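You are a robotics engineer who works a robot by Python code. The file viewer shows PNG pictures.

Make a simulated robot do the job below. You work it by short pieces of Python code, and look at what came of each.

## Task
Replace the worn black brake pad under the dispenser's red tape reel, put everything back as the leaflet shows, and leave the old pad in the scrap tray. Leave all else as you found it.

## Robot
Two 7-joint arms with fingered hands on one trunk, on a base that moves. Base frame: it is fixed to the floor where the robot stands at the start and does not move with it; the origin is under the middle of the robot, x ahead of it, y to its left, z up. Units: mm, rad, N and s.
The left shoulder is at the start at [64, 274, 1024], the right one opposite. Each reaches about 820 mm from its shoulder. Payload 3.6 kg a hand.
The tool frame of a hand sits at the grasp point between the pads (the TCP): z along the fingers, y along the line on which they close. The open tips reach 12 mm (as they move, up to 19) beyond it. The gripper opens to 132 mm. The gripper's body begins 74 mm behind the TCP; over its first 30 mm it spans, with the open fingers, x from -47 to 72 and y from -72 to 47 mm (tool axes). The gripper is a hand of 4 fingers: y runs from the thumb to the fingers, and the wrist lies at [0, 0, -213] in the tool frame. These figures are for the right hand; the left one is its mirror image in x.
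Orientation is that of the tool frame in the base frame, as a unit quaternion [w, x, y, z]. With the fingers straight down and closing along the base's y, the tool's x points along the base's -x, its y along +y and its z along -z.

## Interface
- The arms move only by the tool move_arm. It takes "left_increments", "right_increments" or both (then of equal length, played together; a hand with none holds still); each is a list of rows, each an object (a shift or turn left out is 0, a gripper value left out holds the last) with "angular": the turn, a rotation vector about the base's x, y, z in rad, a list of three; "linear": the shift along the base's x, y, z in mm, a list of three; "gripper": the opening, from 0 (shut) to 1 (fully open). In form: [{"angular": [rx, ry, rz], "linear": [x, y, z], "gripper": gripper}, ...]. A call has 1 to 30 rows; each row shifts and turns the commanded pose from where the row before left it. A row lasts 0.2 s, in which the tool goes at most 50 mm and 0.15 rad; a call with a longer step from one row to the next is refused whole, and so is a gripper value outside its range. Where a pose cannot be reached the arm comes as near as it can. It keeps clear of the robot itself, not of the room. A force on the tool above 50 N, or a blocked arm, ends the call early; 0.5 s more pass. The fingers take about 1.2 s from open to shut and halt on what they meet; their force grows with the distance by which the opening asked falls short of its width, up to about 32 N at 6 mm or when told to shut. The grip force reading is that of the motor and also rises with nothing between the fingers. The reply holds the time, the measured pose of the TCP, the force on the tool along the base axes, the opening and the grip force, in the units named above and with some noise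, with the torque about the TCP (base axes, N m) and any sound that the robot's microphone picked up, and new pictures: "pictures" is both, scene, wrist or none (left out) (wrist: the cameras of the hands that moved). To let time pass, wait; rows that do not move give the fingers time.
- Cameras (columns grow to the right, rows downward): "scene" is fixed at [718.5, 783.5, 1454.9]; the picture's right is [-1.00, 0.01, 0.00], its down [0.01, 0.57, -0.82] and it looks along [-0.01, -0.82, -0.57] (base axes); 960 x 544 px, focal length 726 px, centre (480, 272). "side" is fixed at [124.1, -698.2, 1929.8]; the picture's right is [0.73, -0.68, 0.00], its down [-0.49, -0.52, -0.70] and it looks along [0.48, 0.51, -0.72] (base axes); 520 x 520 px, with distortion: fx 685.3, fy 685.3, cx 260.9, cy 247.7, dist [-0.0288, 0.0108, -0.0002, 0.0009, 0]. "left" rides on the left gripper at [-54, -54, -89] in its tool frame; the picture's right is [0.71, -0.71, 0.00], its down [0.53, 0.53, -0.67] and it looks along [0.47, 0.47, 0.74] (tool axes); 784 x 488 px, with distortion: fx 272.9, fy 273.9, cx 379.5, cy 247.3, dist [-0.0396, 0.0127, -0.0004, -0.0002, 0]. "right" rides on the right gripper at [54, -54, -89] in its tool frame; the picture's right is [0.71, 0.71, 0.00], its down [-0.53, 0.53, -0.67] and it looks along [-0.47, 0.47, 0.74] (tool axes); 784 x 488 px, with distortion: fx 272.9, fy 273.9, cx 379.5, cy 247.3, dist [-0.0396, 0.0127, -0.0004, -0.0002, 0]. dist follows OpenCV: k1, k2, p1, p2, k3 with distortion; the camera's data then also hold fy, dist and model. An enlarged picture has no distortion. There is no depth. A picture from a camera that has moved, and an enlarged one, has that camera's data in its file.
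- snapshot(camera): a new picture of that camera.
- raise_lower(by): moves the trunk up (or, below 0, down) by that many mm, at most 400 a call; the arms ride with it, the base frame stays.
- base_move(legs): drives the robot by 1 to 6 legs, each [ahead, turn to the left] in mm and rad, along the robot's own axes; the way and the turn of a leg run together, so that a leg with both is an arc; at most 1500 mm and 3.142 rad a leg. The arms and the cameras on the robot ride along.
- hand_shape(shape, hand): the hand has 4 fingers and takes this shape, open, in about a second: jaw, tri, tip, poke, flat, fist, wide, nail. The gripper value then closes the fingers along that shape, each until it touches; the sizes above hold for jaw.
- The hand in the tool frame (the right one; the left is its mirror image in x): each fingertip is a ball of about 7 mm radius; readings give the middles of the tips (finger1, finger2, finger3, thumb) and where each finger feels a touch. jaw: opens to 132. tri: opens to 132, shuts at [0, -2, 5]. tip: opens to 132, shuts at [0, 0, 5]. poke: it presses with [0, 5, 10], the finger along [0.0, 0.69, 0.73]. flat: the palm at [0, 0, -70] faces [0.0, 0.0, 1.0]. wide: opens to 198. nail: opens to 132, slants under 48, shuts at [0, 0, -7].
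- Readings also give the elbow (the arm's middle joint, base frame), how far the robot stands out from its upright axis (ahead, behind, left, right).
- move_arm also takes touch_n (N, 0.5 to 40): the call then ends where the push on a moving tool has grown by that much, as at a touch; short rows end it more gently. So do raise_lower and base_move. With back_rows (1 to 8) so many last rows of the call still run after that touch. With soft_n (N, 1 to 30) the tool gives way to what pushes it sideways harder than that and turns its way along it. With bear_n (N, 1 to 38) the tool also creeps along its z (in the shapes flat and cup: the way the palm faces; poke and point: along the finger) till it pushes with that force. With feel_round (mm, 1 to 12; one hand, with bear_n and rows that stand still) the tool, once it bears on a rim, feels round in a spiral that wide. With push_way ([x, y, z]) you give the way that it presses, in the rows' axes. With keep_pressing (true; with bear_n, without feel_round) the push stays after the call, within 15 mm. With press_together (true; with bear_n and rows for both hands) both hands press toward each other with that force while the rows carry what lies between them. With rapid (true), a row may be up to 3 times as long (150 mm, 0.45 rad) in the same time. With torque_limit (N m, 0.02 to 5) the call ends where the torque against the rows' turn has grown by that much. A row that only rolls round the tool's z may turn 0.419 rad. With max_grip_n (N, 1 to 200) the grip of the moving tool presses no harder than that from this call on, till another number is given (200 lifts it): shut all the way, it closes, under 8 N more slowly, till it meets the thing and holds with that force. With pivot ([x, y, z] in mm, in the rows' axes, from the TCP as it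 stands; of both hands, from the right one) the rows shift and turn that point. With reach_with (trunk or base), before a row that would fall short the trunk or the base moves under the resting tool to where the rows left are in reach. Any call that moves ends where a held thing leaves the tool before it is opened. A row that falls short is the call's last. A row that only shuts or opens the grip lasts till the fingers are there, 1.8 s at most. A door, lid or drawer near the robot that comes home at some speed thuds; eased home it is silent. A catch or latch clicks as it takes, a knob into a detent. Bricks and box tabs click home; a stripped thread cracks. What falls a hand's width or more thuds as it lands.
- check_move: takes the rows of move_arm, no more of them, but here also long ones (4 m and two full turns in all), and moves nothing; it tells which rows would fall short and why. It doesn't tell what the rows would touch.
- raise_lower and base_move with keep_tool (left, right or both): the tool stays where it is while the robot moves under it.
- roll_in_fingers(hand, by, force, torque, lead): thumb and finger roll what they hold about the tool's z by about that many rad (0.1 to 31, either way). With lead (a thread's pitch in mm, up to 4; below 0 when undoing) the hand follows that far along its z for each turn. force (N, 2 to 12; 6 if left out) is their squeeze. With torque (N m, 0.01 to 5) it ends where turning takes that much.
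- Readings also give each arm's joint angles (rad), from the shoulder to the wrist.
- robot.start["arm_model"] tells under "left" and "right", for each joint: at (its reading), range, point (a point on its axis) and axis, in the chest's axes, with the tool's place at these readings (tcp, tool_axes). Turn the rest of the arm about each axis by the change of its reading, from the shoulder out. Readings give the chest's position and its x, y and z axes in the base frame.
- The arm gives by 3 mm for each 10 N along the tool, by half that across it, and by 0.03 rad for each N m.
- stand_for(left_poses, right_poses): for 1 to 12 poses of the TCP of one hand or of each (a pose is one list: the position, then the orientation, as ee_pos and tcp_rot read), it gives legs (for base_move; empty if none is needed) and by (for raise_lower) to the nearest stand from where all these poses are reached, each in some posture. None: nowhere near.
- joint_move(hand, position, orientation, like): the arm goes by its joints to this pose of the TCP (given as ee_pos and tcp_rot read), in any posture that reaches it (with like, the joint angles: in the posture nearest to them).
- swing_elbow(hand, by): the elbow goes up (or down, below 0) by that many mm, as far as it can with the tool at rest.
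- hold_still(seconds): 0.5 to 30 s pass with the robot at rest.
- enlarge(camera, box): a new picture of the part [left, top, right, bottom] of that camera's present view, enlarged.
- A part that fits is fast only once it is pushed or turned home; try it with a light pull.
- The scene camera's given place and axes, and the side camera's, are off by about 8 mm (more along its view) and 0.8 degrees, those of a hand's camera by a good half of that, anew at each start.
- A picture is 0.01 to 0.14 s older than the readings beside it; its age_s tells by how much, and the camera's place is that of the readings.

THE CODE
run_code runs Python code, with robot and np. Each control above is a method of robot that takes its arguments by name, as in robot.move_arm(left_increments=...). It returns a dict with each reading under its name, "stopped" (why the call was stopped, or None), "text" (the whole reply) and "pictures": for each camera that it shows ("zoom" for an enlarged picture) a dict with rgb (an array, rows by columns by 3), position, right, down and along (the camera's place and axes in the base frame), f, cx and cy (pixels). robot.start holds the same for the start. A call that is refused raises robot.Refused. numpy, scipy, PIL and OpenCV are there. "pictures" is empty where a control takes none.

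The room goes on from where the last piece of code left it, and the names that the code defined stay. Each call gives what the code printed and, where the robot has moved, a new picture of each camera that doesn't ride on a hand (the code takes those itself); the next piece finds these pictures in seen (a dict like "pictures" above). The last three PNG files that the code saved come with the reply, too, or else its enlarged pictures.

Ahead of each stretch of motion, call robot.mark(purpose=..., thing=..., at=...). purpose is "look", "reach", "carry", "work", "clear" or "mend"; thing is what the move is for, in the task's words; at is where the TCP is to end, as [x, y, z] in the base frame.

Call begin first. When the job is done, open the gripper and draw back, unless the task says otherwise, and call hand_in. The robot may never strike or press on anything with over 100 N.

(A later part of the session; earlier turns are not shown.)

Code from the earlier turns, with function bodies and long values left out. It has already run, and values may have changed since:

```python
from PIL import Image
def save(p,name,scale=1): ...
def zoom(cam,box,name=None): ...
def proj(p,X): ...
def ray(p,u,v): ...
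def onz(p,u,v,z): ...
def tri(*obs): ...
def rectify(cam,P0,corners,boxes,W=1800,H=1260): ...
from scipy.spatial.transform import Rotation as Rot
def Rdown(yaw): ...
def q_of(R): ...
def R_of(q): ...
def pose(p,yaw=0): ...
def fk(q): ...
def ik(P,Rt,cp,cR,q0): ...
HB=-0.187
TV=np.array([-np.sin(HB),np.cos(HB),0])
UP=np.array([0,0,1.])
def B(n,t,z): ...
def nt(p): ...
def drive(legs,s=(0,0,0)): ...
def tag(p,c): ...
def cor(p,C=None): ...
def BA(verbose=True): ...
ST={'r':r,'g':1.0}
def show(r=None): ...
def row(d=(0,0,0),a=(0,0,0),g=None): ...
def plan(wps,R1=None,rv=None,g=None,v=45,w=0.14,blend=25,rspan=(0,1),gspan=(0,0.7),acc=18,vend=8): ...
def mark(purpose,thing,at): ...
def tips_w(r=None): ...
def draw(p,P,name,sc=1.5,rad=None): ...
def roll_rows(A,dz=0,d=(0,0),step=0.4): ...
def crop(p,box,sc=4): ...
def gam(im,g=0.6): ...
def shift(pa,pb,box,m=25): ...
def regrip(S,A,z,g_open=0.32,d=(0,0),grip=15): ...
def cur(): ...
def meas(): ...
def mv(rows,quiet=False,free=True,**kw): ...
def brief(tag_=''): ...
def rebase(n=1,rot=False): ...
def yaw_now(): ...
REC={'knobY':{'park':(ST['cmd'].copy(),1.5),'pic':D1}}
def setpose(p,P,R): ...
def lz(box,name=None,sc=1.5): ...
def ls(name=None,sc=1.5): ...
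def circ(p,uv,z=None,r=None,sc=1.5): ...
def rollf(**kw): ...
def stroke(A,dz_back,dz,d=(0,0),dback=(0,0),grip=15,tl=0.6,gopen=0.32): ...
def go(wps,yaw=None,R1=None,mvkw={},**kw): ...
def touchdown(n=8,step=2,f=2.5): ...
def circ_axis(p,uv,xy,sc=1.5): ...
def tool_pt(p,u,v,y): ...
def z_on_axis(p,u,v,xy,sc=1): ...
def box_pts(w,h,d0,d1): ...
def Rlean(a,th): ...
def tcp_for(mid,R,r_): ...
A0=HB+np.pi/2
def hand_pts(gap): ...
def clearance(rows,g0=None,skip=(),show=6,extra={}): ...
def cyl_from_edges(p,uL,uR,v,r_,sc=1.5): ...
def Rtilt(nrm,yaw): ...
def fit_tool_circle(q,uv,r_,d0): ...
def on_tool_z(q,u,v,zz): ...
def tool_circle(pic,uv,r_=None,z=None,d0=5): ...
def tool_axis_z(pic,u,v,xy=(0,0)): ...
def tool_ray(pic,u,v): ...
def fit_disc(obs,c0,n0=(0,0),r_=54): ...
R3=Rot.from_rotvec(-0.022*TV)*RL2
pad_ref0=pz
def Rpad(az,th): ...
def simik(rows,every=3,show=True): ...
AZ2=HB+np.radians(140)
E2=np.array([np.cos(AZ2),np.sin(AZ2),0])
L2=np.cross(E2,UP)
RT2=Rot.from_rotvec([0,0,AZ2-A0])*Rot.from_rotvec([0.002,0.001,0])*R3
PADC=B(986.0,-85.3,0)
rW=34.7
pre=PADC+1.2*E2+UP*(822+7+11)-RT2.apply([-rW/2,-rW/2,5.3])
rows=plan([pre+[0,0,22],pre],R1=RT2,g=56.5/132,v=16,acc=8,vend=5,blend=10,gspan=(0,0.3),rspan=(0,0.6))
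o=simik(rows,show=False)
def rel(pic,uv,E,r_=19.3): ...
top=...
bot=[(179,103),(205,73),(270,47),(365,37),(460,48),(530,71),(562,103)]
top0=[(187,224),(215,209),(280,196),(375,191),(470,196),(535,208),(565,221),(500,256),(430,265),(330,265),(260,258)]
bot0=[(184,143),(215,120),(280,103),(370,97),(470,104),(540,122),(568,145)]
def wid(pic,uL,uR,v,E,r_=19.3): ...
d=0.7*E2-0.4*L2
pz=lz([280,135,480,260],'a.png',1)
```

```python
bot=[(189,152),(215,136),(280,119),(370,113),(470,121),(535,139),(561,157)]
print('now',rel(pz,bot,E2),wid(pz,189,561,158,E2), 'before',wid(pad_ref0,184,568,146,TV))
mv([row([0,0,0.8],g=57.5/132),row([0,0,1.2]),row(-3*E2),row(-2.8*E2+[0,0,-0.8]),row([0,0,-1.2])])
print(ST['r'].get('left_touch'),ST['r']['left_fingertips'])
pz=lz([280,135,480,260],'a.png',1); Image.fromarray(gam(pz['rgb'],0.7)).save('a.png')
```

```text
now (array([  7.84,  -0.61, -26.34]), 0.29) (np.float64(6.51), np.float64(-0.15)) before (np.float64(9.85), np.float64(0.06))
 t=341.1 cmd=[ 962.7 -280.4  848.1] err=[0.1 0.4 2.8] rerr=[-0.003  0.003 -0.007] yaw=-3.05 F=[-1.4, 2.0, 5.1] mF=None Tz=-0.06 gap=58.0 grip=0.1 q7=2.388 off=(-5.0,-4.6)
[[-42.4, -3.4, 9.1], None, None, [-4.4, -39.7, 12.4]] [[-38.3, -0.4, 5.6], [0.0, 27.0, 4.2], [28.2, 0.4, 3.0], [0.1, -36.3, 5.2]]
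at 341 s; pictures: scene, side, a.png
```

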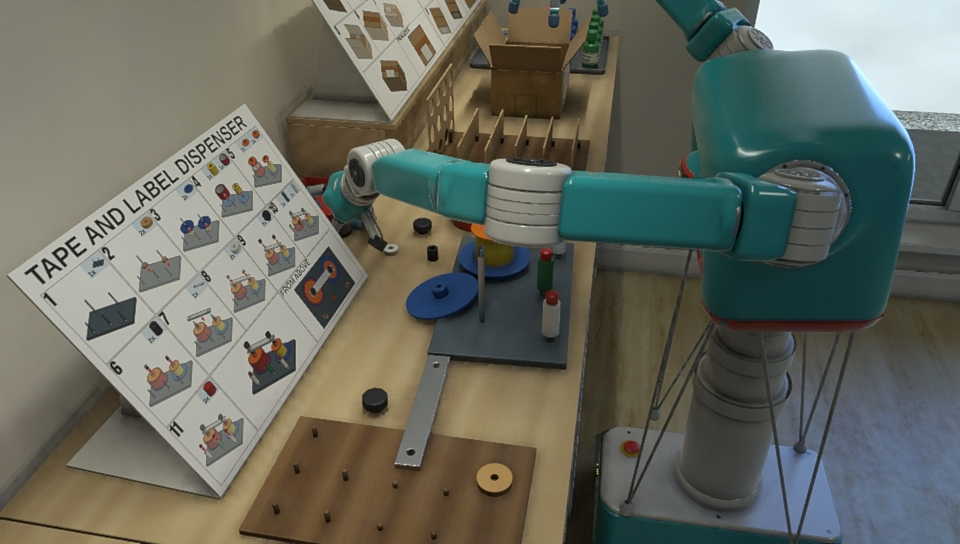

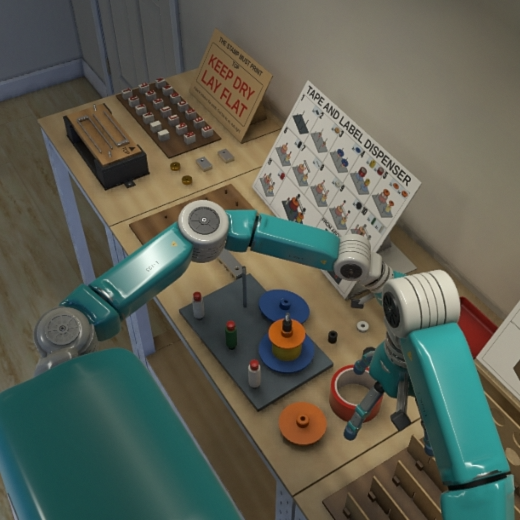

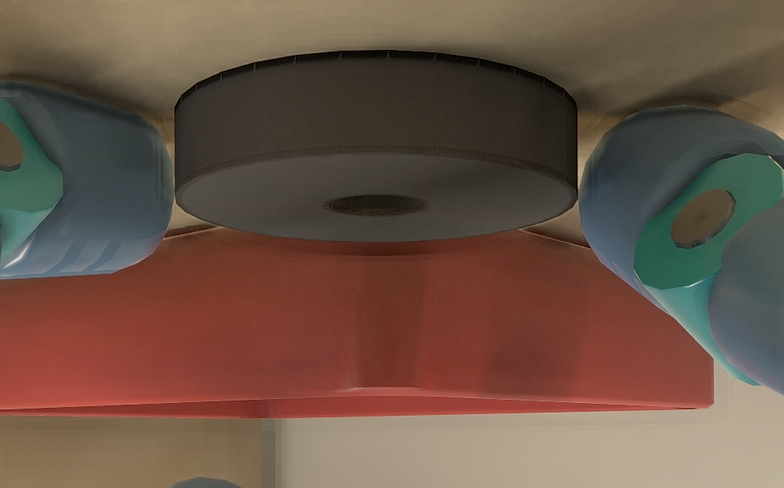

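```python
print('open',wid(pz,175,578,140,E2))
mv([row(1.3*E2,g=40/132)]+[row()]*4,max_grip_n=4)
print(ST['r'].get('left_touch'),ST['r']['left_fingertips'])
pz=lz([280,135,480,260],'a.png',1); Image.fromarray(gam(pz['rgb'],0.7)).save('a.png')
```

```text
open (np.float64(14.83), np.float64(0.14))
 t=342.2 cmd=[ 961.9 -279.4  848.1] err=[ 0.3 -0.5 -0.8] rerr=[-0.001 -0.001 -0.005] yaw=-3.05 F=[0.2, 0.2, 1.2] mF=[-0.34, 0.23, 1.04] Tz=-0.01 gap=46.4 grip=4.1 q7=2.398 off=(-3.8,-4.6)
[[-27.1, -3.4, 5.0], None, None, [-3.0, -29.0, 5.8]] [[-30.9, -0.2, 4.6], [-0.4, 21.7, 3.0], [23.2, -0.8, 2.9], [-0.4, -30.9, 4.2]]
at 342 s; pictures: scene, side, a.png
```

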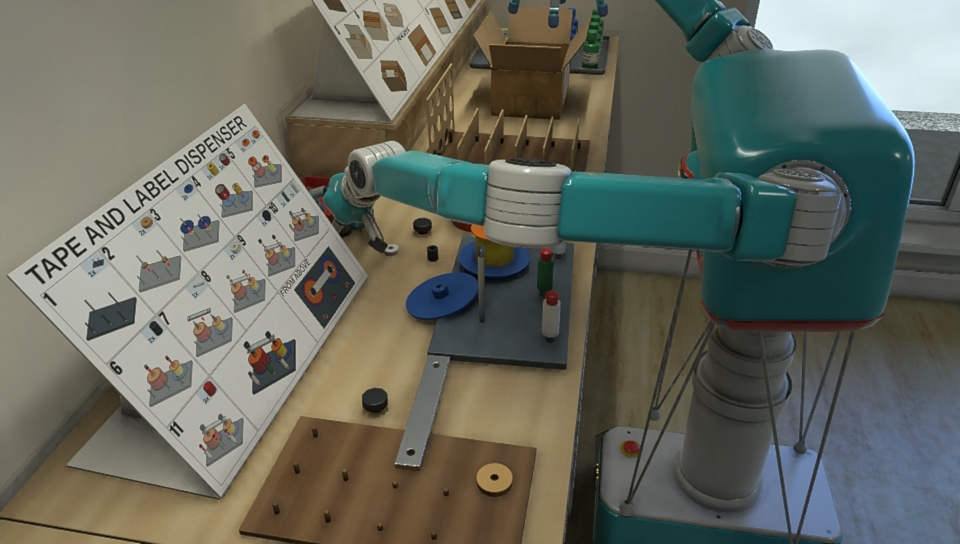

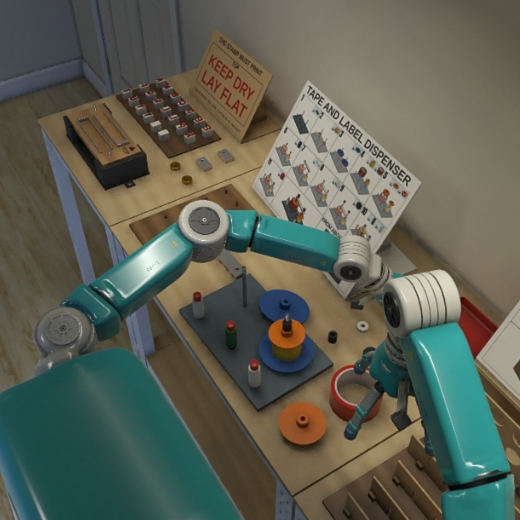

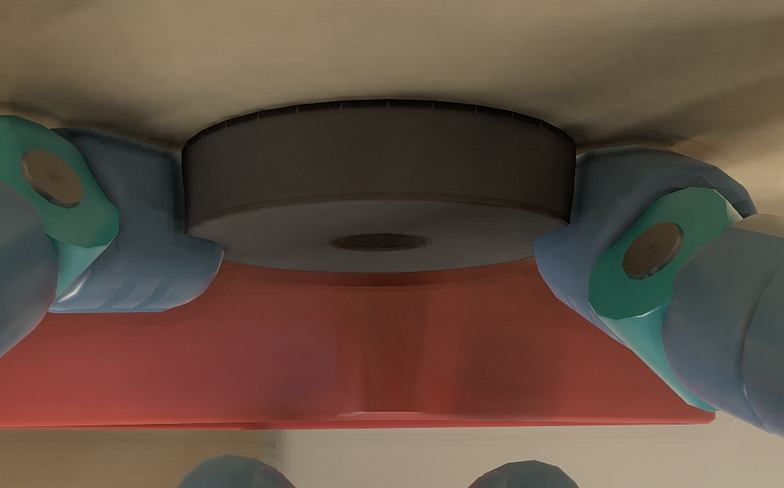

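```python
c0=ST['cmd'].copy(); PT=B(1036,-138,857)-12*E2+[0,0,19.5]; print(nt(PT))
rows=plan([c0+7*E2+[0,0,40],PT+[0,0,12]+12*E2,PT],v=24,acc=11,vend=6,blend=[12,10])
print(len(rows),robot.check_move(left_increments=rows)['text'].split('\n')[0]); print(simik(rows,show=False)[-1])
P_=np.cumsum([w['linear'] for w in rows],0)+c0; print(np.array([nt(x+12*E2-[0,0,27.5]) for x in P_]))
```

```text
[1045.2 -145.7  876.5]
7 every row is in reach
(array([ 1.73784784,  0.32164241, -1.44593679,  0.45576715, -1.15940314,
        0.72658287,  2.00831497]), np.float64(0.04528365319926758), array([ 652.3,   57.9, 1023.6]), array([ 922.2,  -46.5, 1019.1]))
[[ 986.9  -87.1  827.8]
 [ 984.5  -85.2  845.3]
 [ 991.3  -92.8  860.6]
 [1007.  -109.4  860.8]
 [1022.7 -125.9  860.6]
 [1032.9 -135.4  853. ]
 [1036.  -138.   849. ]]
at 342 s; pictures: scene, side
```

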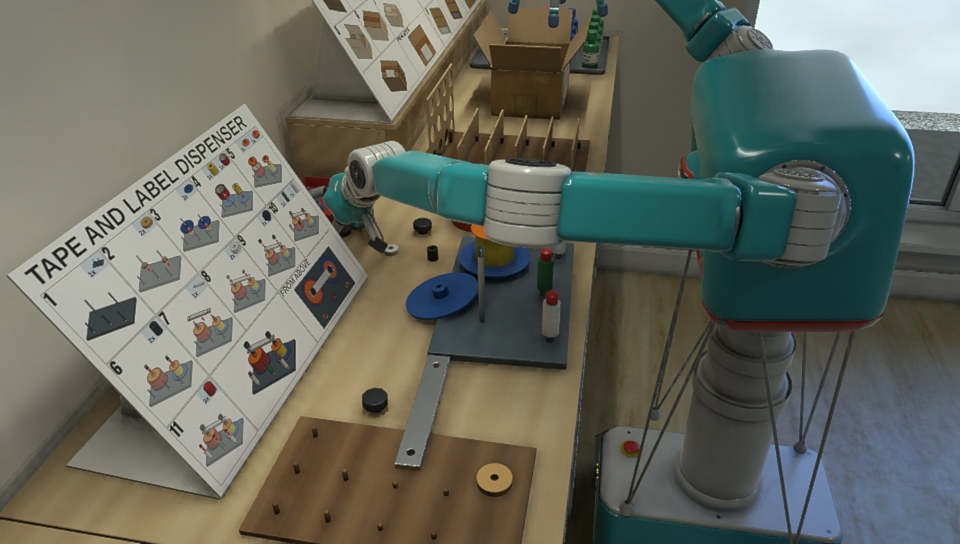

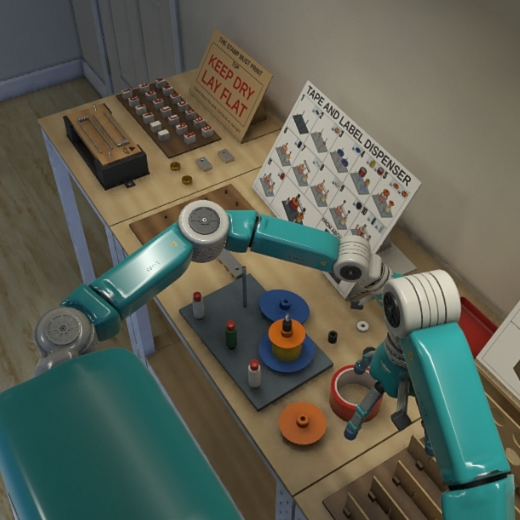

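```python
D=PT-c0; fw=-(D@E2)+7; lat=D@L2
rows=[row(2*E2+[0,0,6]),row(4*E2+[0,0,15]),row(1*E2+[0,0,16])]
fr=np.array([0.14,0.30,0.30,0.19,0.07]); dz=np.array([4,0,-1,-7.0,0]); dz[-1]=D[2]-37-dz.sum()
rows+=[row(-fw*f*E2+lat*f*L2+[0,0,z_]) for f,z_ in zip(fr,dz)]
print(dz)
mark('carry','old black brake pad',PT)
mv(rows)
print(ST['r'].get('left_touch'),ST['r']['left_fingertips'],nt(ST['r']['left_elbow']))
if not ST['r']['stopped']:
    mark('clear','old black brake pad',PT+[0,0,3])
    mv([row([0,0,1.5],g=60/132),row([0,0,1.5])])
p=ls('l.png')
```

```text
[ 4.          0.         -1.         -7.         -4.55376346]
 t=344.2 cmd=[ 999.9 -337.5  876.5] err=[ 0.8 -1.2  0.5] rerr=[-0.001 -0.002 -0.   ] yaw=-3.05 F=[0.5, 0.1, -0.4] mF=None Tz=0.01 gap=46.3 grip=3.6 q7=2.019 off=(-4.4,-4.6)
[[-28.2, -2.8, 5.4], None, None, [-2.7, -27.6, 5.1]] [[-30.9, -0.2, 4.6], [-0.4, 21.7, 3.0], [22.0, -0.3, 2.9], [-0.4, -30.9, 4.2]] [ 654.    56.5 1026.1]
 t=345.0 cmd=[ 999.9 -337.5  879.5] err=[-0.4 -0.5 -0.9] rerr=[ 0.    -0.005  0.003] yaw=-3.05 F=[0.5, -0.3, 0.7] mF=None Tz=0.0 gap=54.7 grip=0.1 q7=2.028 off=(-4.5,-5.2)
at 345 s; pictures: scene, side, l.png
```

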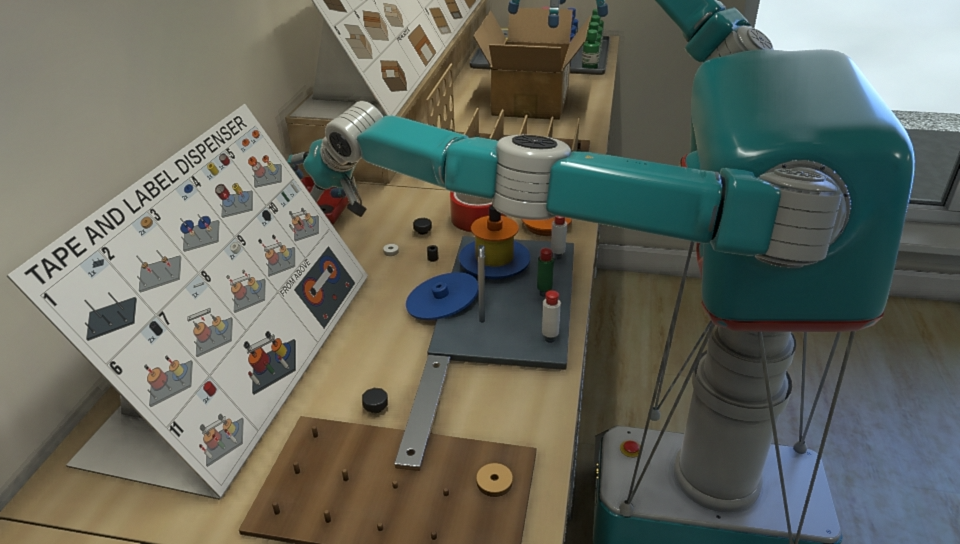

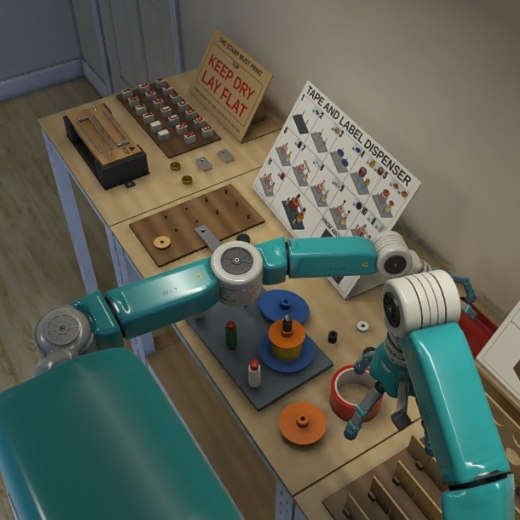

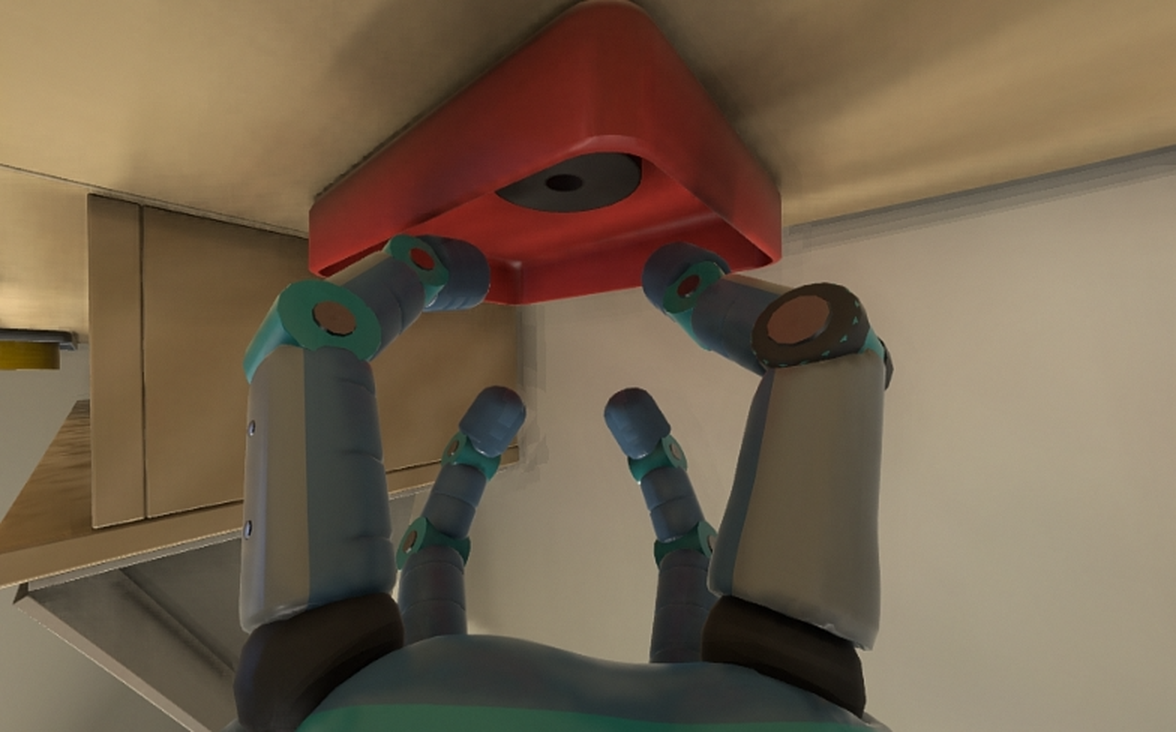

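```python
zt=zoom('scene',[465,450,525,505],'z1.png'); zs=zoom('side',[140,222,182,264],'z2.png')
YP=HB+np.radians(122); NP=np.array([708.6,261.0,0])
c0=ST['cmd'].copy()
RP=Rot.from_rotvec([0,0.003,0])*Rdown(YP)
rows=plan([c0+45*E2+[0,0,40],B(850,30,1000),B(730,260,1000),NP+[0,0,895]],R1=RP,blend=[25,70,70],v=44,acc=16,rspan=(0.2,0.95))
print(len(rows)); clearance(rows,g0=60/132,skip=('table',),show=4); o=simik(rows,every=4)
print(robot.check_move(left_increments=rows)['text'].split('\n')[0])
```

```text
20
[('leaflet', (26.3, 'th', 4)), ('newpad', (47.5, 'f2', 19)), ('washerY', (51.4, 'cam', 0)), ('spindleR', (51.8, 'f1', 10))]
0 [ 1.75  0.4  -1.48  0.59 -1.19  0.71  2.1 ] 0.0 elbow [ 653.6   80.  1034.8] wrist [ 916.3  -41.4 1029.2]
4 [ 1.89  0.96 -1.59  1.4  -1.28  0.72  2.38] 0.0 elbow [ 604.1  230.  1115.6] wrist [ 827.6   46.4 1105. ]
8 [ 1.94  1.34 -1.49  1.64 -1.07  1.11  1.94] 0.0 elbow [ 523.4  316.1 1137.5] wrist [ 759.3  153.3 1177.5]
12 [ 1.93  1.62 -1.49  1.62 -1.01  1.49  1.4 ] 0.0 elbow [ 450.6  362.6 1130.1] wrist [ 717.2  273.9 1199.5]
16 [ 1.82  1.86 -1.57  1.68 -1.16  1.6   0.88] 0.0 elbow [ 382.2  387.9 1111. ] wrist [ 668.6  363.8 1145.1]
19 [ 1.76  1.93 -1.63  1.72 -1.28  1.55  0.67] 0.0 elbow [ 358.9  392.  1105. ] wrist [ 648.3  388.3 1107.8]
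every row is in reach
at 345 s; pictures: scene, side, z1.png, z2.png
```

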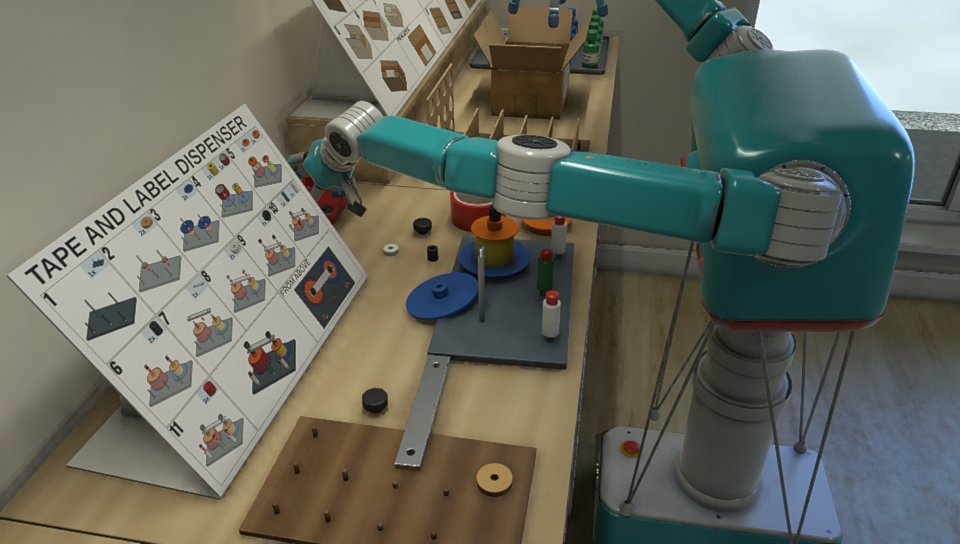

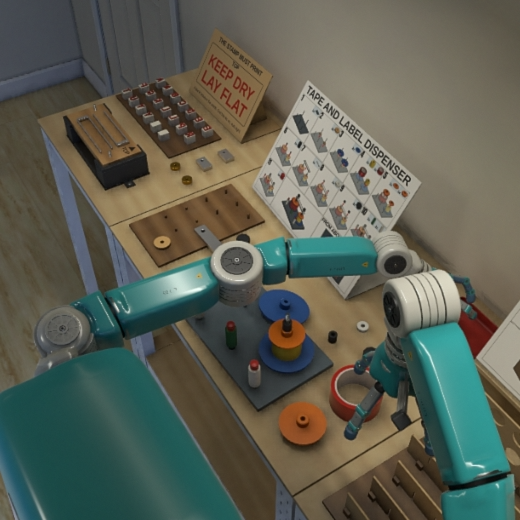

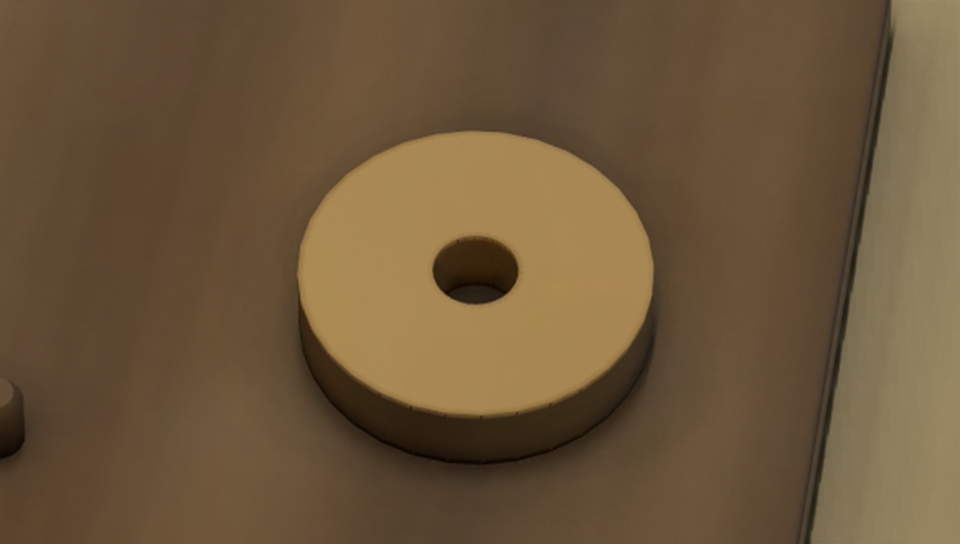

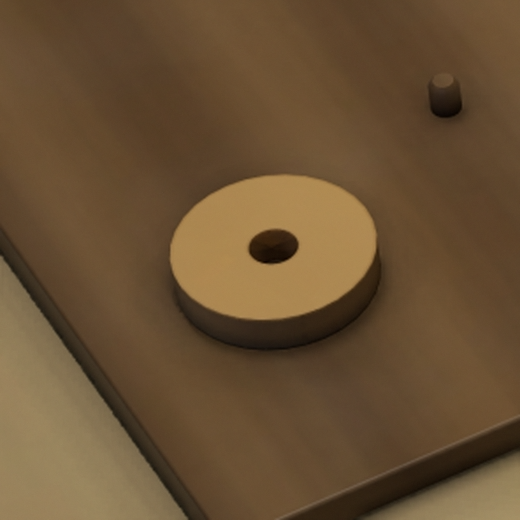

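```python
X_,e_=tri((cor(tag(zt,'scene')),476,270),(cor(tag(zs,'side')),273,246)); print(X_,nt(X_),e_)
NP=np.r_[X_[:2],0]
RP=Rdown(YP)
rows=plan([c0+45*E2+[0,0,40],B(850,30,1000),B(730,260,1000),NP+[0,0,880]],R1=RP,blend=[25,70,70],v=44,acc=16,rspan=(0.2,0.92),g=1.0,gspan=(0.45,0.6))
mark('reach','new brake pad',NP+[0,0,830])
mv(rows); ST['yaw']=YP
r=robot.hand_shape(shape='nail',hand='left'); ST['r']=r; ST['g']=1.0; brief('nail'); print(r['left_fingertips'])
p=ls('l.png'); pz=lz([310,130,450,250],'a.png',1)
```

```text
[708.9 260.8 838.4] [648.1 388.  838.4] [0.1, 0.1]
 t=349.5 cmd=[708.9 260.8 880. ] err=[ 0.   0.4 -0.8] rerr=[ 0.002 -0.001 -0.004] yaw=1.94 F=[-0.4, -0.3, 0.5] mF=None Tz=-0.01 gap=131.7 grip=0.0 q7=0.668 off=(-0.1,0.1)
nail t=350.4 cmd=[708.9 260.8 880. ] err=[ 0.1  0.1 -0.7] rerr=[ 0.002 -0.001 -0.004] yaw=1.94 F=[-0.1, -0.4, 0.1] mF=None Tz=-0.01 gap=131.7 grip=0.0 q7=0.67 off=(0.6,0.1)
[[-92.5, 0.3, -6.3], [-0.3, 73.3, 6.0], [93.8, 0.5, -7.3], [-0.1, -73.1, 5.3]]
at 350 s; pictures: scene, side, l.png, a.png
```

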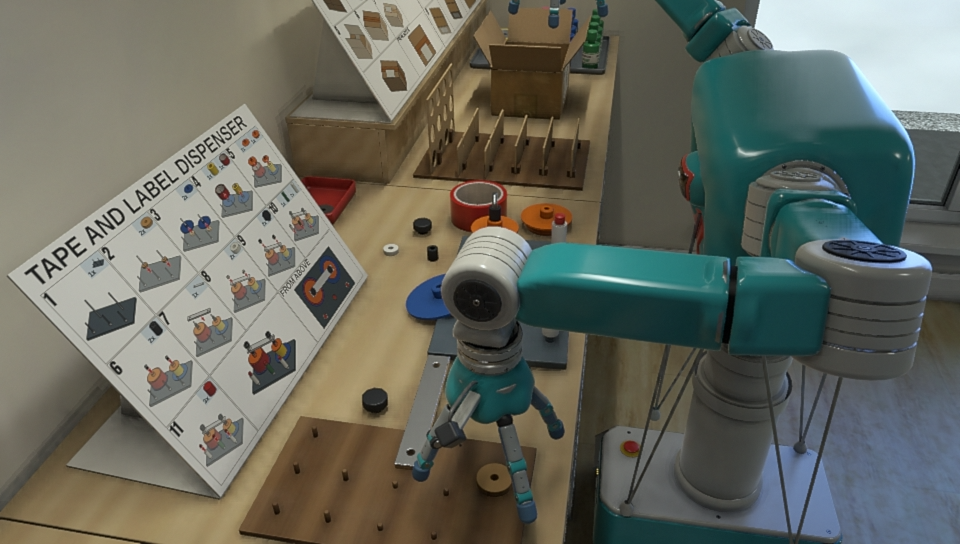

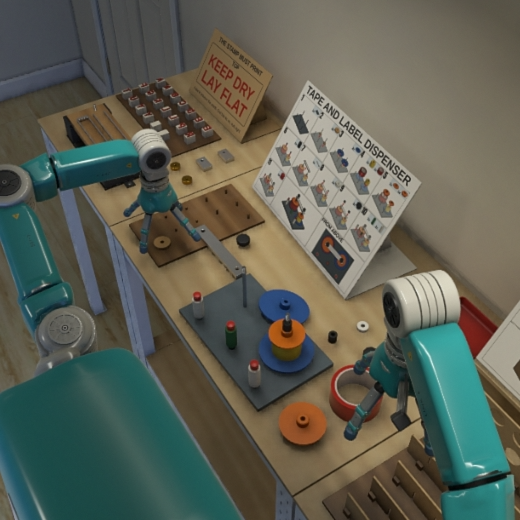

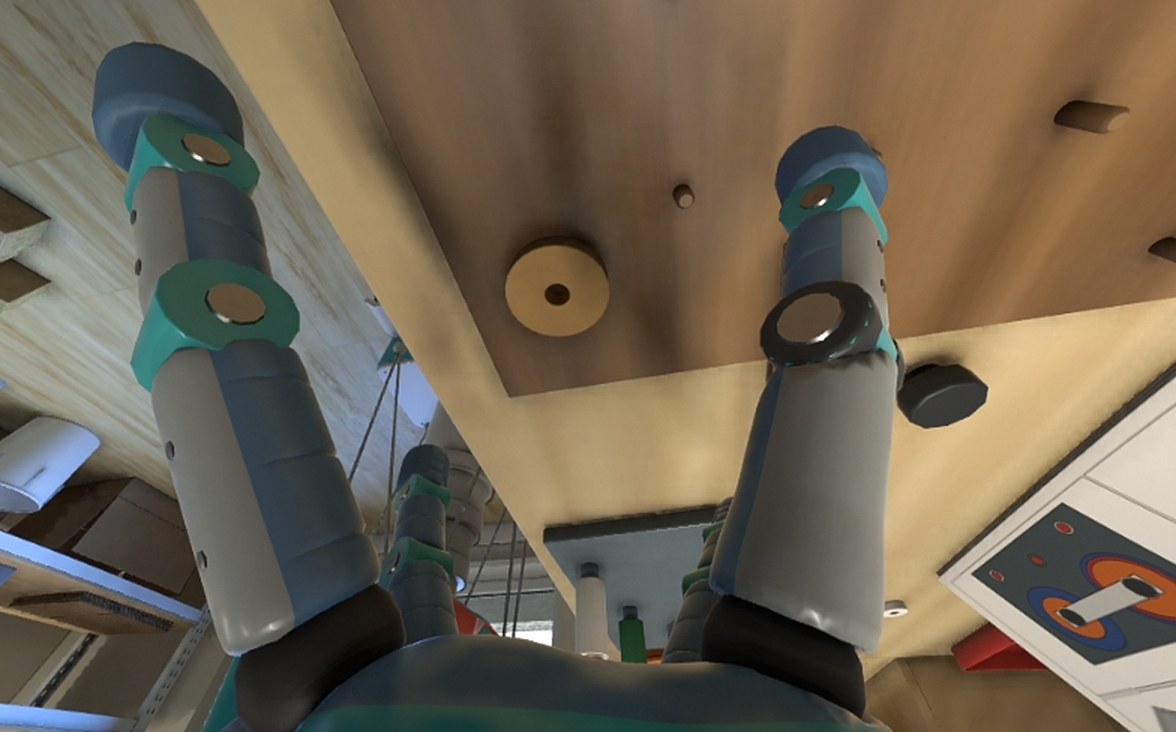

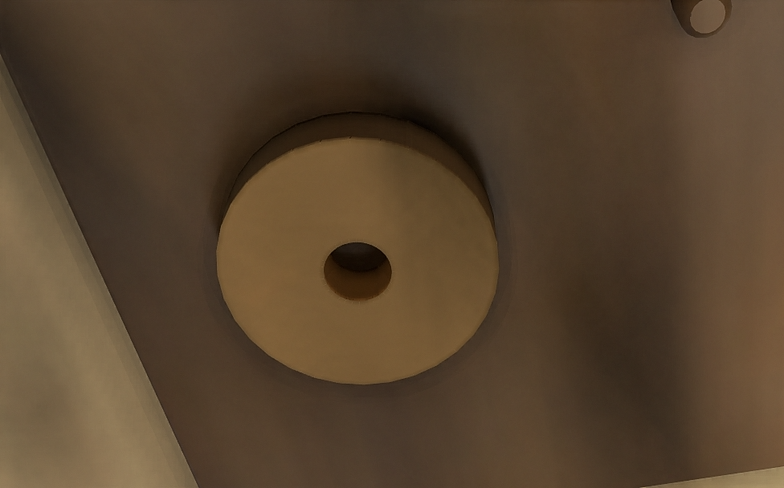

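```python
top=[(217,260),(232,200),(275,158),(355,137),(430,156),(480,203),(498,262),(482,320),(435,366),(360,384),(285,368),(235,322)]
for z_ in (837.5,838.5,839.5): print(circ(pz,top,z=z_,sc=1))
print(circ(pz,top,r=19.3,sc=1), circ(pz,[(324,272),(357,242),(392,272),(358,301)],z=839,sc=1))
print(tool_circle(pz,top,r_=19.3,d0=40))
for k in ('washerY','washerR'): print(REC[k].get('park'),REC[k].get('off'))
print([ (l[0],l[1].round(1),l[4] is not None) for l in ST['log'] if 150<l[0]<243][-40:])
```

```text
(array([704.26, 259.9 , 837.5 ,  19.38]), 0.32)
(array([704.55, 260.45, 838.5 ,  19.23]), 0.32)
(array([704.83, 260.99, 839.5 ,  19.08]), 0.32)
(array([704.42, 260.19, 838.03,  19.3 ]), 0.32) (array([704.81, 260.59, 839.  ,   4.61]), 0.0)
(array([-1.06,  4.4 , 41.97, -0.  ]), np.float64(0.32))
(array([ 861.76295132, -205.79994105,  827.6       ]), -0.187) (array([ 697.8, -150.1,  965.8]), 0.5983981633974482)
(array([779.97726749, 114.99766168, 826.6       ]), 2.9545926535897933) None
[]
at 350 s; pictures: none, as the robot has not moved
```

```python
NP=np.array([704.5,260.3,0])
go([NP+[0,0,862],NP+[0,0,850]],g=47/132,v=8,acc=6,vend=4,gspan=(0,0.1),blend=5)
print(ST['r']['left_fingertips'])
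pz=lz([290,150,470,290],'a.png',1)
```

```text
t=351.9 cmd=[704.5 260.3 850. ] err=[ 0.8 -1.5 -1.6] rerr=[ 0.002 -0.001 -0.004] yaw=1.94 F=[0.5, 0.7, 0.3] mF=None Tz=-0.01 gap=59.7 grip=0.7 q7=0.681 off=(0.1,-3.9)
[[-95.7, -0.3, -10.0], [0.3, 32.5, -4.6], [95.9, 0.3, -8.6], [0.0, -40.2, 3.0]]
at 352 s; pictures: scene, side, a.png
```

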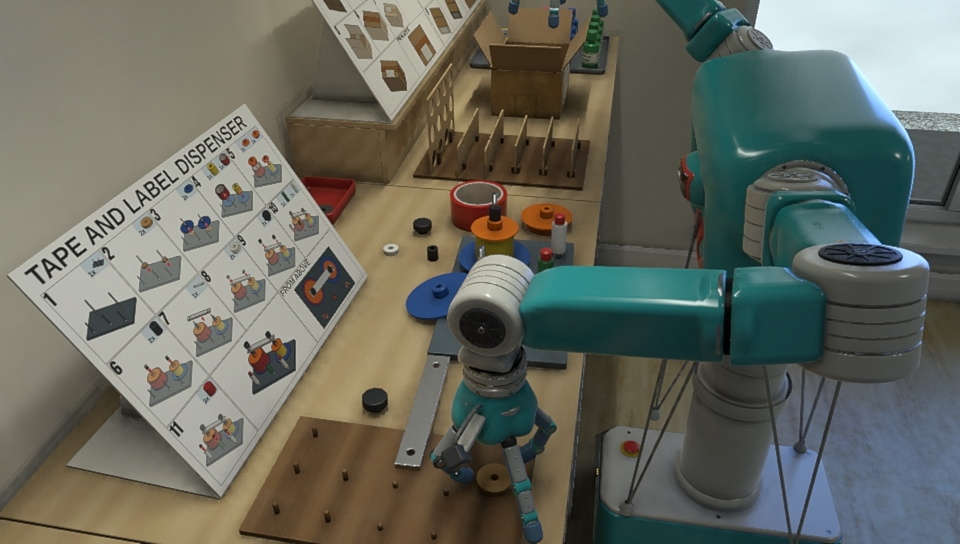

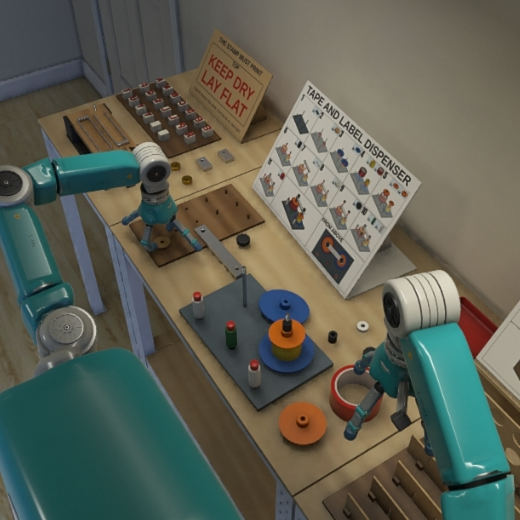

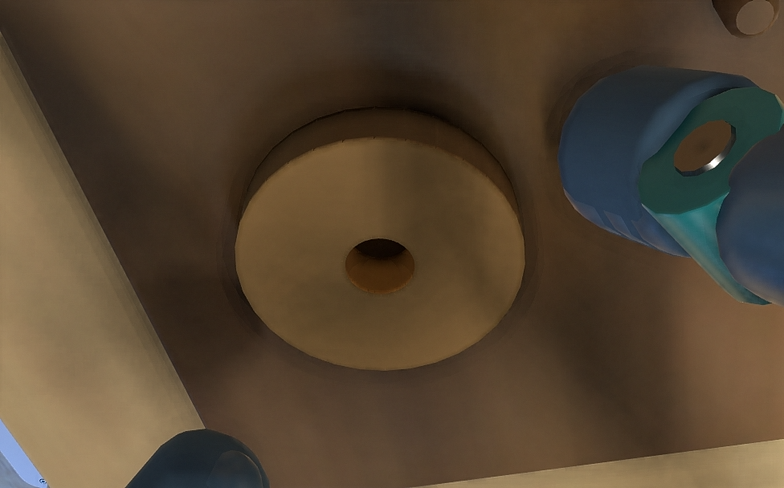

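```python
r=robot.snapshot(camera='left'); print({k:v for k,v in r.items() if k in('clock','left_fingertips','left_finger_gap','left_ee_pos','left_grip_force')}, list(r.keys())[:6])
top=[(235,252),(250,200),(295,157),(375,137),(455,156),(505,201),(525,255),(508,312),(460,353),(383,370),(305,355),(255,312)]
print(circ(pz,top,r=19.3,sc=1),tool_circle(pz,top,r_=19.3,d0=10))
pz=lz([290,150,470,330],'a.png',1)
```

```text
{} ['stopped', 'text', 'taken', 'pictures']
(array([704.24, 261.04, 838.52,  19.3 ]), 0.31) (array([-0.78, -0.02, 11.48, -0.  ]), np.float64(0.31))
at 352 s; pictures: a.png
```

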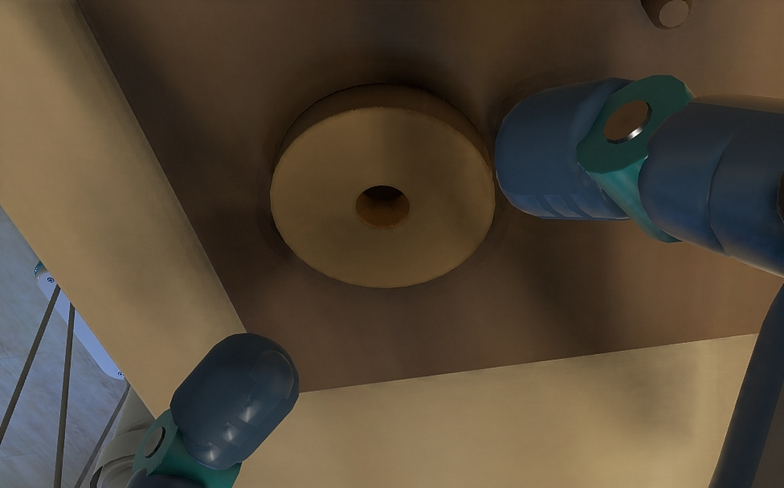

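```python
d=ST['R'].apply([-0.8,0,0])
r=mv([row(d+[0,0,-4]),row([0,0,-5]),row([0,0,-4])]+[row([0,0,-2])]*6,touch_n=3,quiet=True)
if r['stopped']: ST['cmd'][2]=meas()[0][2]+1.0
brief(); print(r.get('left_touch'),r['left_fingertips'])
pz=lz([290,170,470,350],'a.png',1)
```

```text
STOPPED: stopped in row 9 (left hand): the force on the tool changed by as much as was asked; the commanded pose now lies on the row's line, as far along as the tool got | off [-0.2 -1.2  2.9] [ 0.001 -0.003 -0.004]
 t=354.7 cmd=[704.2 261.  828.9] err=[-0.2 -1.2 -1. ] rerr=[ 0.001 -0.003 -0.004] yaw=1.94 F=[-0.8, 0.1, 3.2] mF=None Tz=-0.01 gap=47.8 grip=0.1 q7=0.682 off=(-0.9,0.0)
[None, [0.3, 26.3, 0.7], None, [-0.5, -26.9, 0.0]] [[-95.0, 0.1, -8.0], [0.7, 29.7, -6.9], [93.3, -0.2, -6.2], [-0.4, -29.6, -7.1]]
at 355 s; pictures: scene, side, a.png
```

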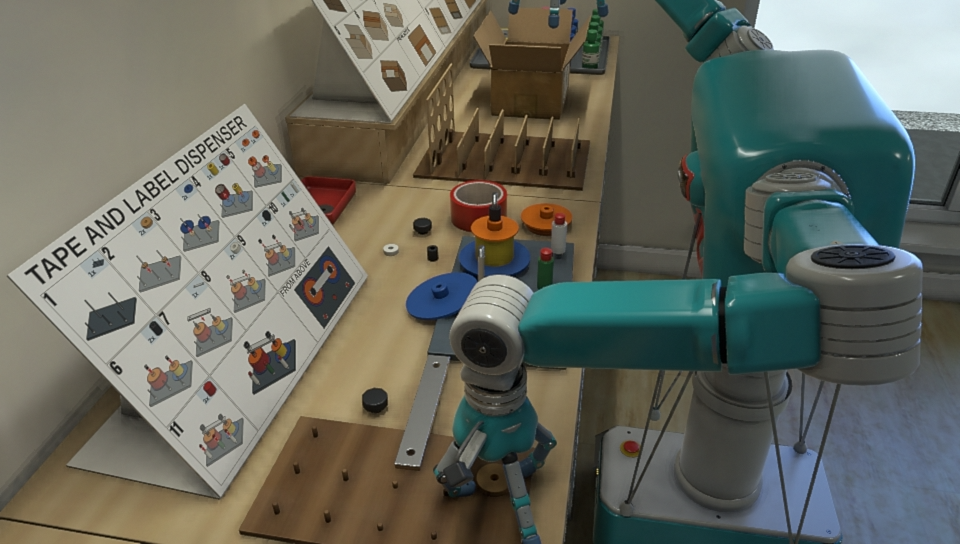

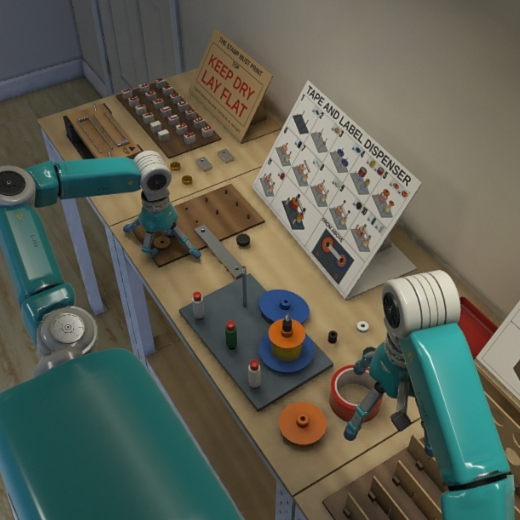

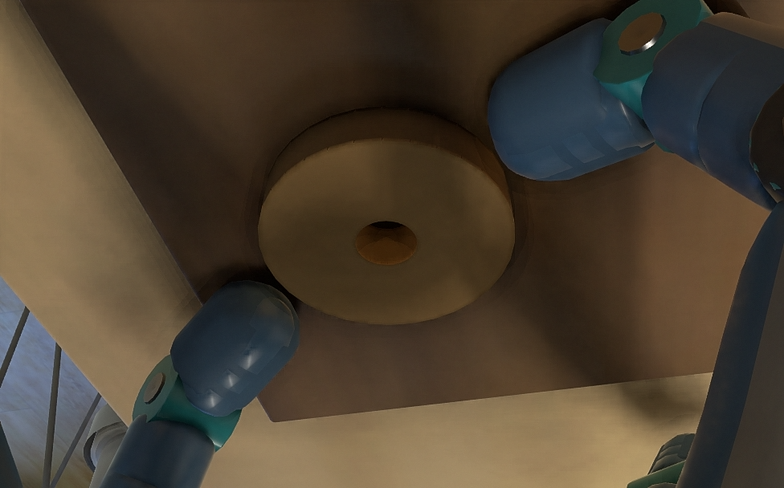

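```python
r=mv([row(g=0.0),row(),row()],max_grip_n=5,bear_n=3)
print(r.get('left_touch'),r['left_fingertips']); print(r['text'][-300:])
pz=lz([290,170,470,350],'a.png',1)
```

```text
t=355.8 cmd=[704.2 261.  828.9] err=[ 0.3 -0.4 -1.8] rerr=[ 0.002 -0.001 -0.004] yaw=1.94 F=[0.4, 0.5, 0.5] mF=[0.11, -0.09, 2.24] Tz=-0.01 gap=33.6 grip=5.0 q7=0.682 off=(-0.9,-1.1)
[None, [-0.4, 16.4, -8.3], None, [2.1, -20.0, -4.1]] [[-93.9, 0.1, -6.2], [0.1, 22.2, -7.3], [92.2, -0.2, -5.2], [-0.1, -24.4, -8.3]]
t the tool's z of: [3.665, -2.269]
trunk travel left (down, up): [-271.0, 405.0]
robot x, y, heading: [238.9, -230.4, -0.177]
stands out: [466.0, 253.0, 670.0, 467.0]
chest position: [262.7, -236.1, 994.5]
chest axes: [[0.9771, -0.1761, -0.1197], [0.1774, 0.9841, -0.0001], [0.1178, -0.0212, 0.9928]]
at 356 s; pictures: scene, side, a.png
```

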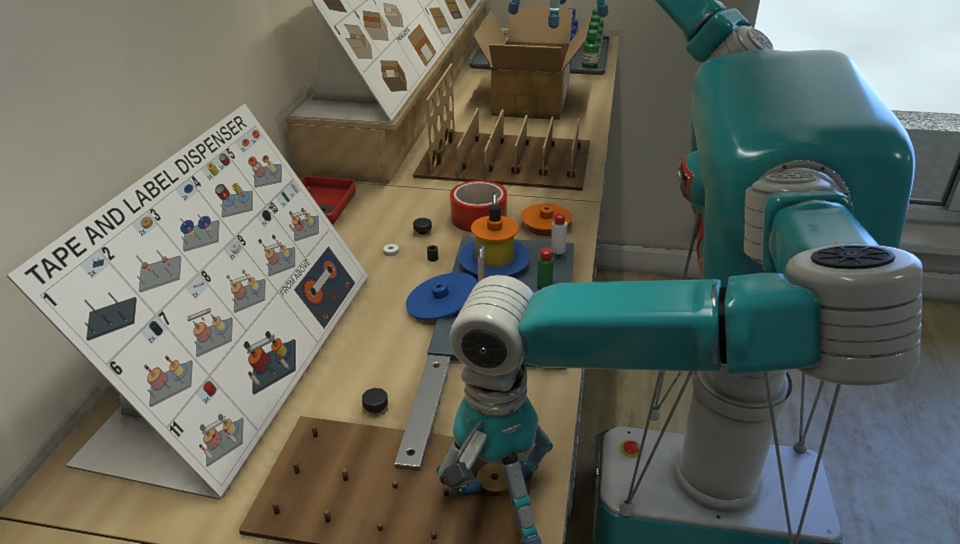

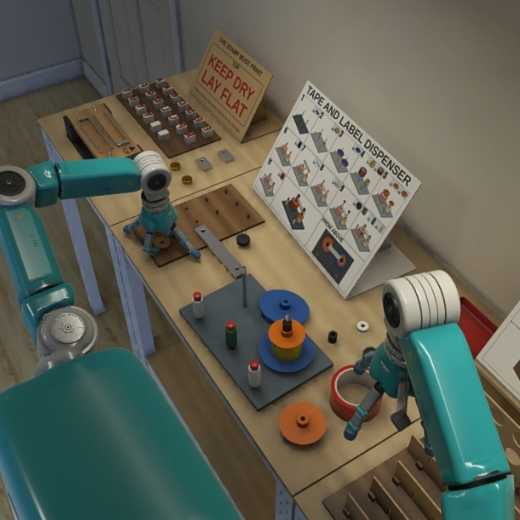

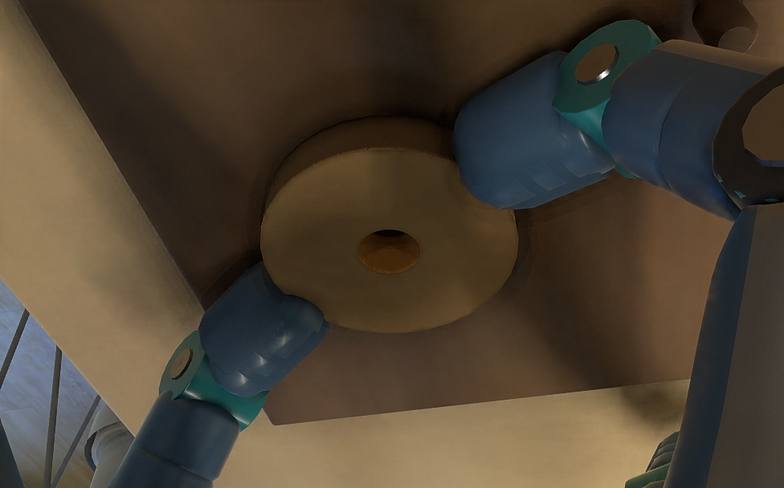

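```python
np_ref0=pz
top=[(261,240),(275,198),(320,160),(388,147),(440,155),(518,240),(500,289),(450,323),(390,333),(345,328)]
print(tool_circle(pz,top,r_=19.3,d0=-9),tool_axis_z(pz,388,251))
mark('carry','new brake pad',[717.2,-7.8,890])
ST['cmd'][2]=828.2
mv([row([0,0,4]),row([0,0,8]),row([0,0,8]),row([0,0,4]),row(),row()])
r=ST['r']; print(r.get('left_touch'),r['left_fingertips'])
pz=lz([290,170,470,350],'a.png',1); np_ref1=pz
print('hole',shift(np_ref0,np_ref1,(345,220,430,285),m=25),'thumb',shift(np_ref0,np_ref1,(560,25,640,100),m=15))
```

```text
(array([  0.83,  -0.43, -11.42,  -0.  ]), np.float64(0.31)) [  0.51  -0.5  -11.62]
 t=357.2 cmd=[704.2 261.  852.2] err=[ 0.3 -0.6 -1.8] rerr=[ 0.002 -0.001 -0.003] yaw=1.94 F=[-0.9, -0.4, 0.6] mF=[0.01, -0.53, -0.27] Tz=-0.02 gap=32.4 grip=5.2 q7=0.677 off=(-1.7,-0.7)
[None, [-1.1, 16.5, -7.7], None, [1.8, -18.9, -5.0]] [[-82.3, -0.6, 0.4], [0.0, 21.7, -7.1], [78.9, 0.5, 2.3], [-0.3, -23.1, -7.3]]
hole (-1.45, -1.58, 0.68) thumb (-6.27, 2.82, 0.88)
at 357 s; pictures: scene, side, a.png
```

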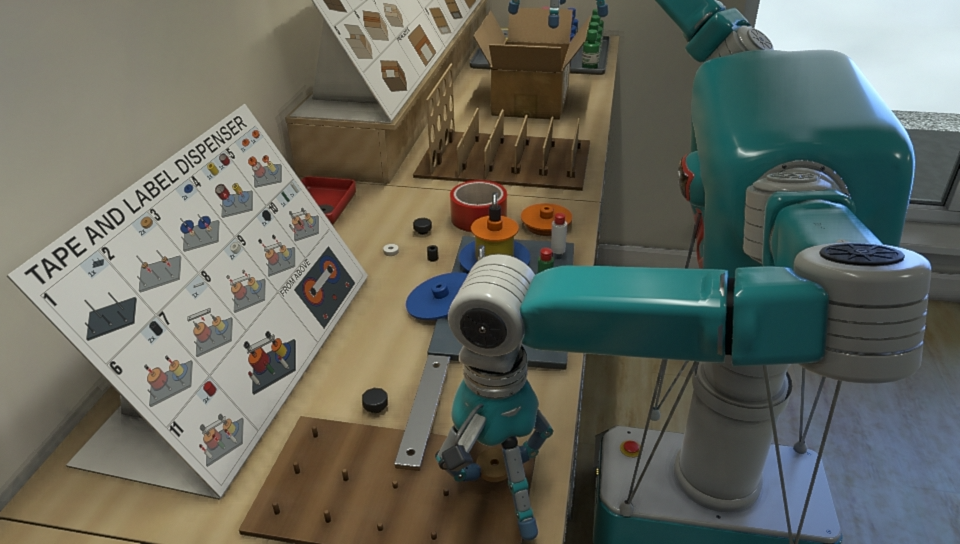

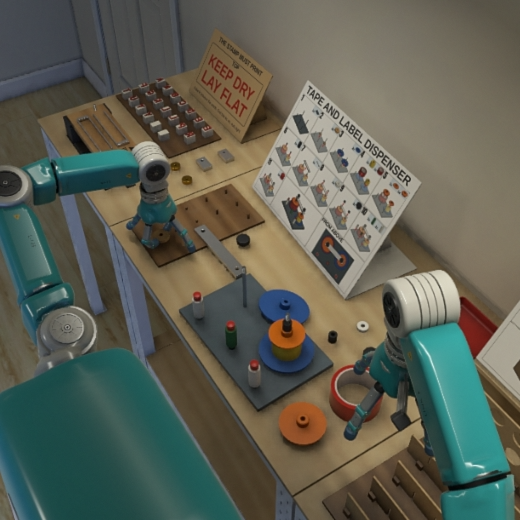

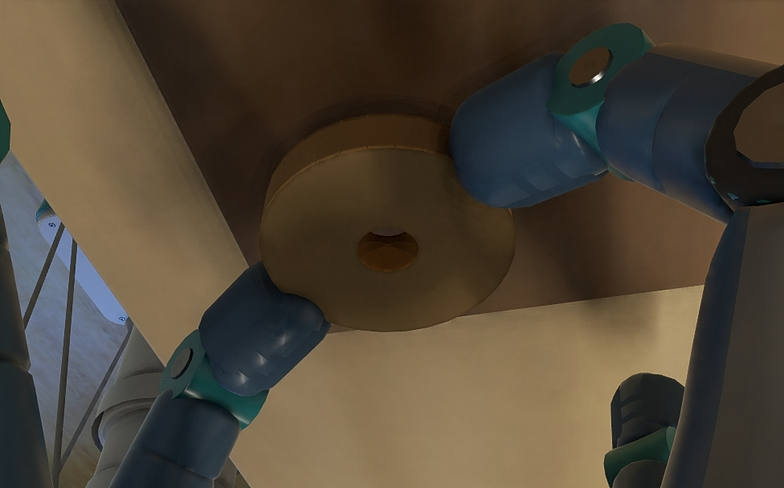

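```python
c0=ST['cmd'].copy(); off=ST['R'].apply([0.6,-0.4,0]); tgt=np.array([717.0,-7.6,968])-off
go([np.r_[c0[:2]*0.8+tgt[:2]*0.2,975],np.r_[tgt[:2],984],tgt],v=34,acc=10,vend=5,blend=[60,12])
r=ST['r']; print(r.get('left_touch'),r['left_fingertips'])
pz=lz([290,170,470,350],'a.png',1); np_ref2=pz
print('hole',shift(np_ref1,np_ref2,(345,220,430,285),m=25),'thumb',shift(np_ref1,np_ref2,(560,25,640,100),m=15))
pb=lz([310,110,450,250],'b.png',1)
```

```text
t=360.2 cmd=[716.4  -7.2 968. ] err=[ 0.5 -1.3 -0.3] rerr=[ 0.003  0.001 -0.004] yaw=1.94 F=[-0.4, 0.2, 0.3] mF=None Tz=-0.01 gap=32.3 grip=5.2 q7=1.457 off=(-1.7,-0.7)
[None, [-0.9, 17.4, -6.7], None, [1.7, -19.3, -5.3]] [[-82.3, -0.6, 0.4], [0.0, 21.7, -7.1], [78.9, 0.5, 2.3], [-0.3, -23.1, -7.3]]
hole (0.64, 0.15, 0.79) thumb (-0.36, 0.11, 0.89)
at 360 s; pictures: scene, side, a.png, b.png
```

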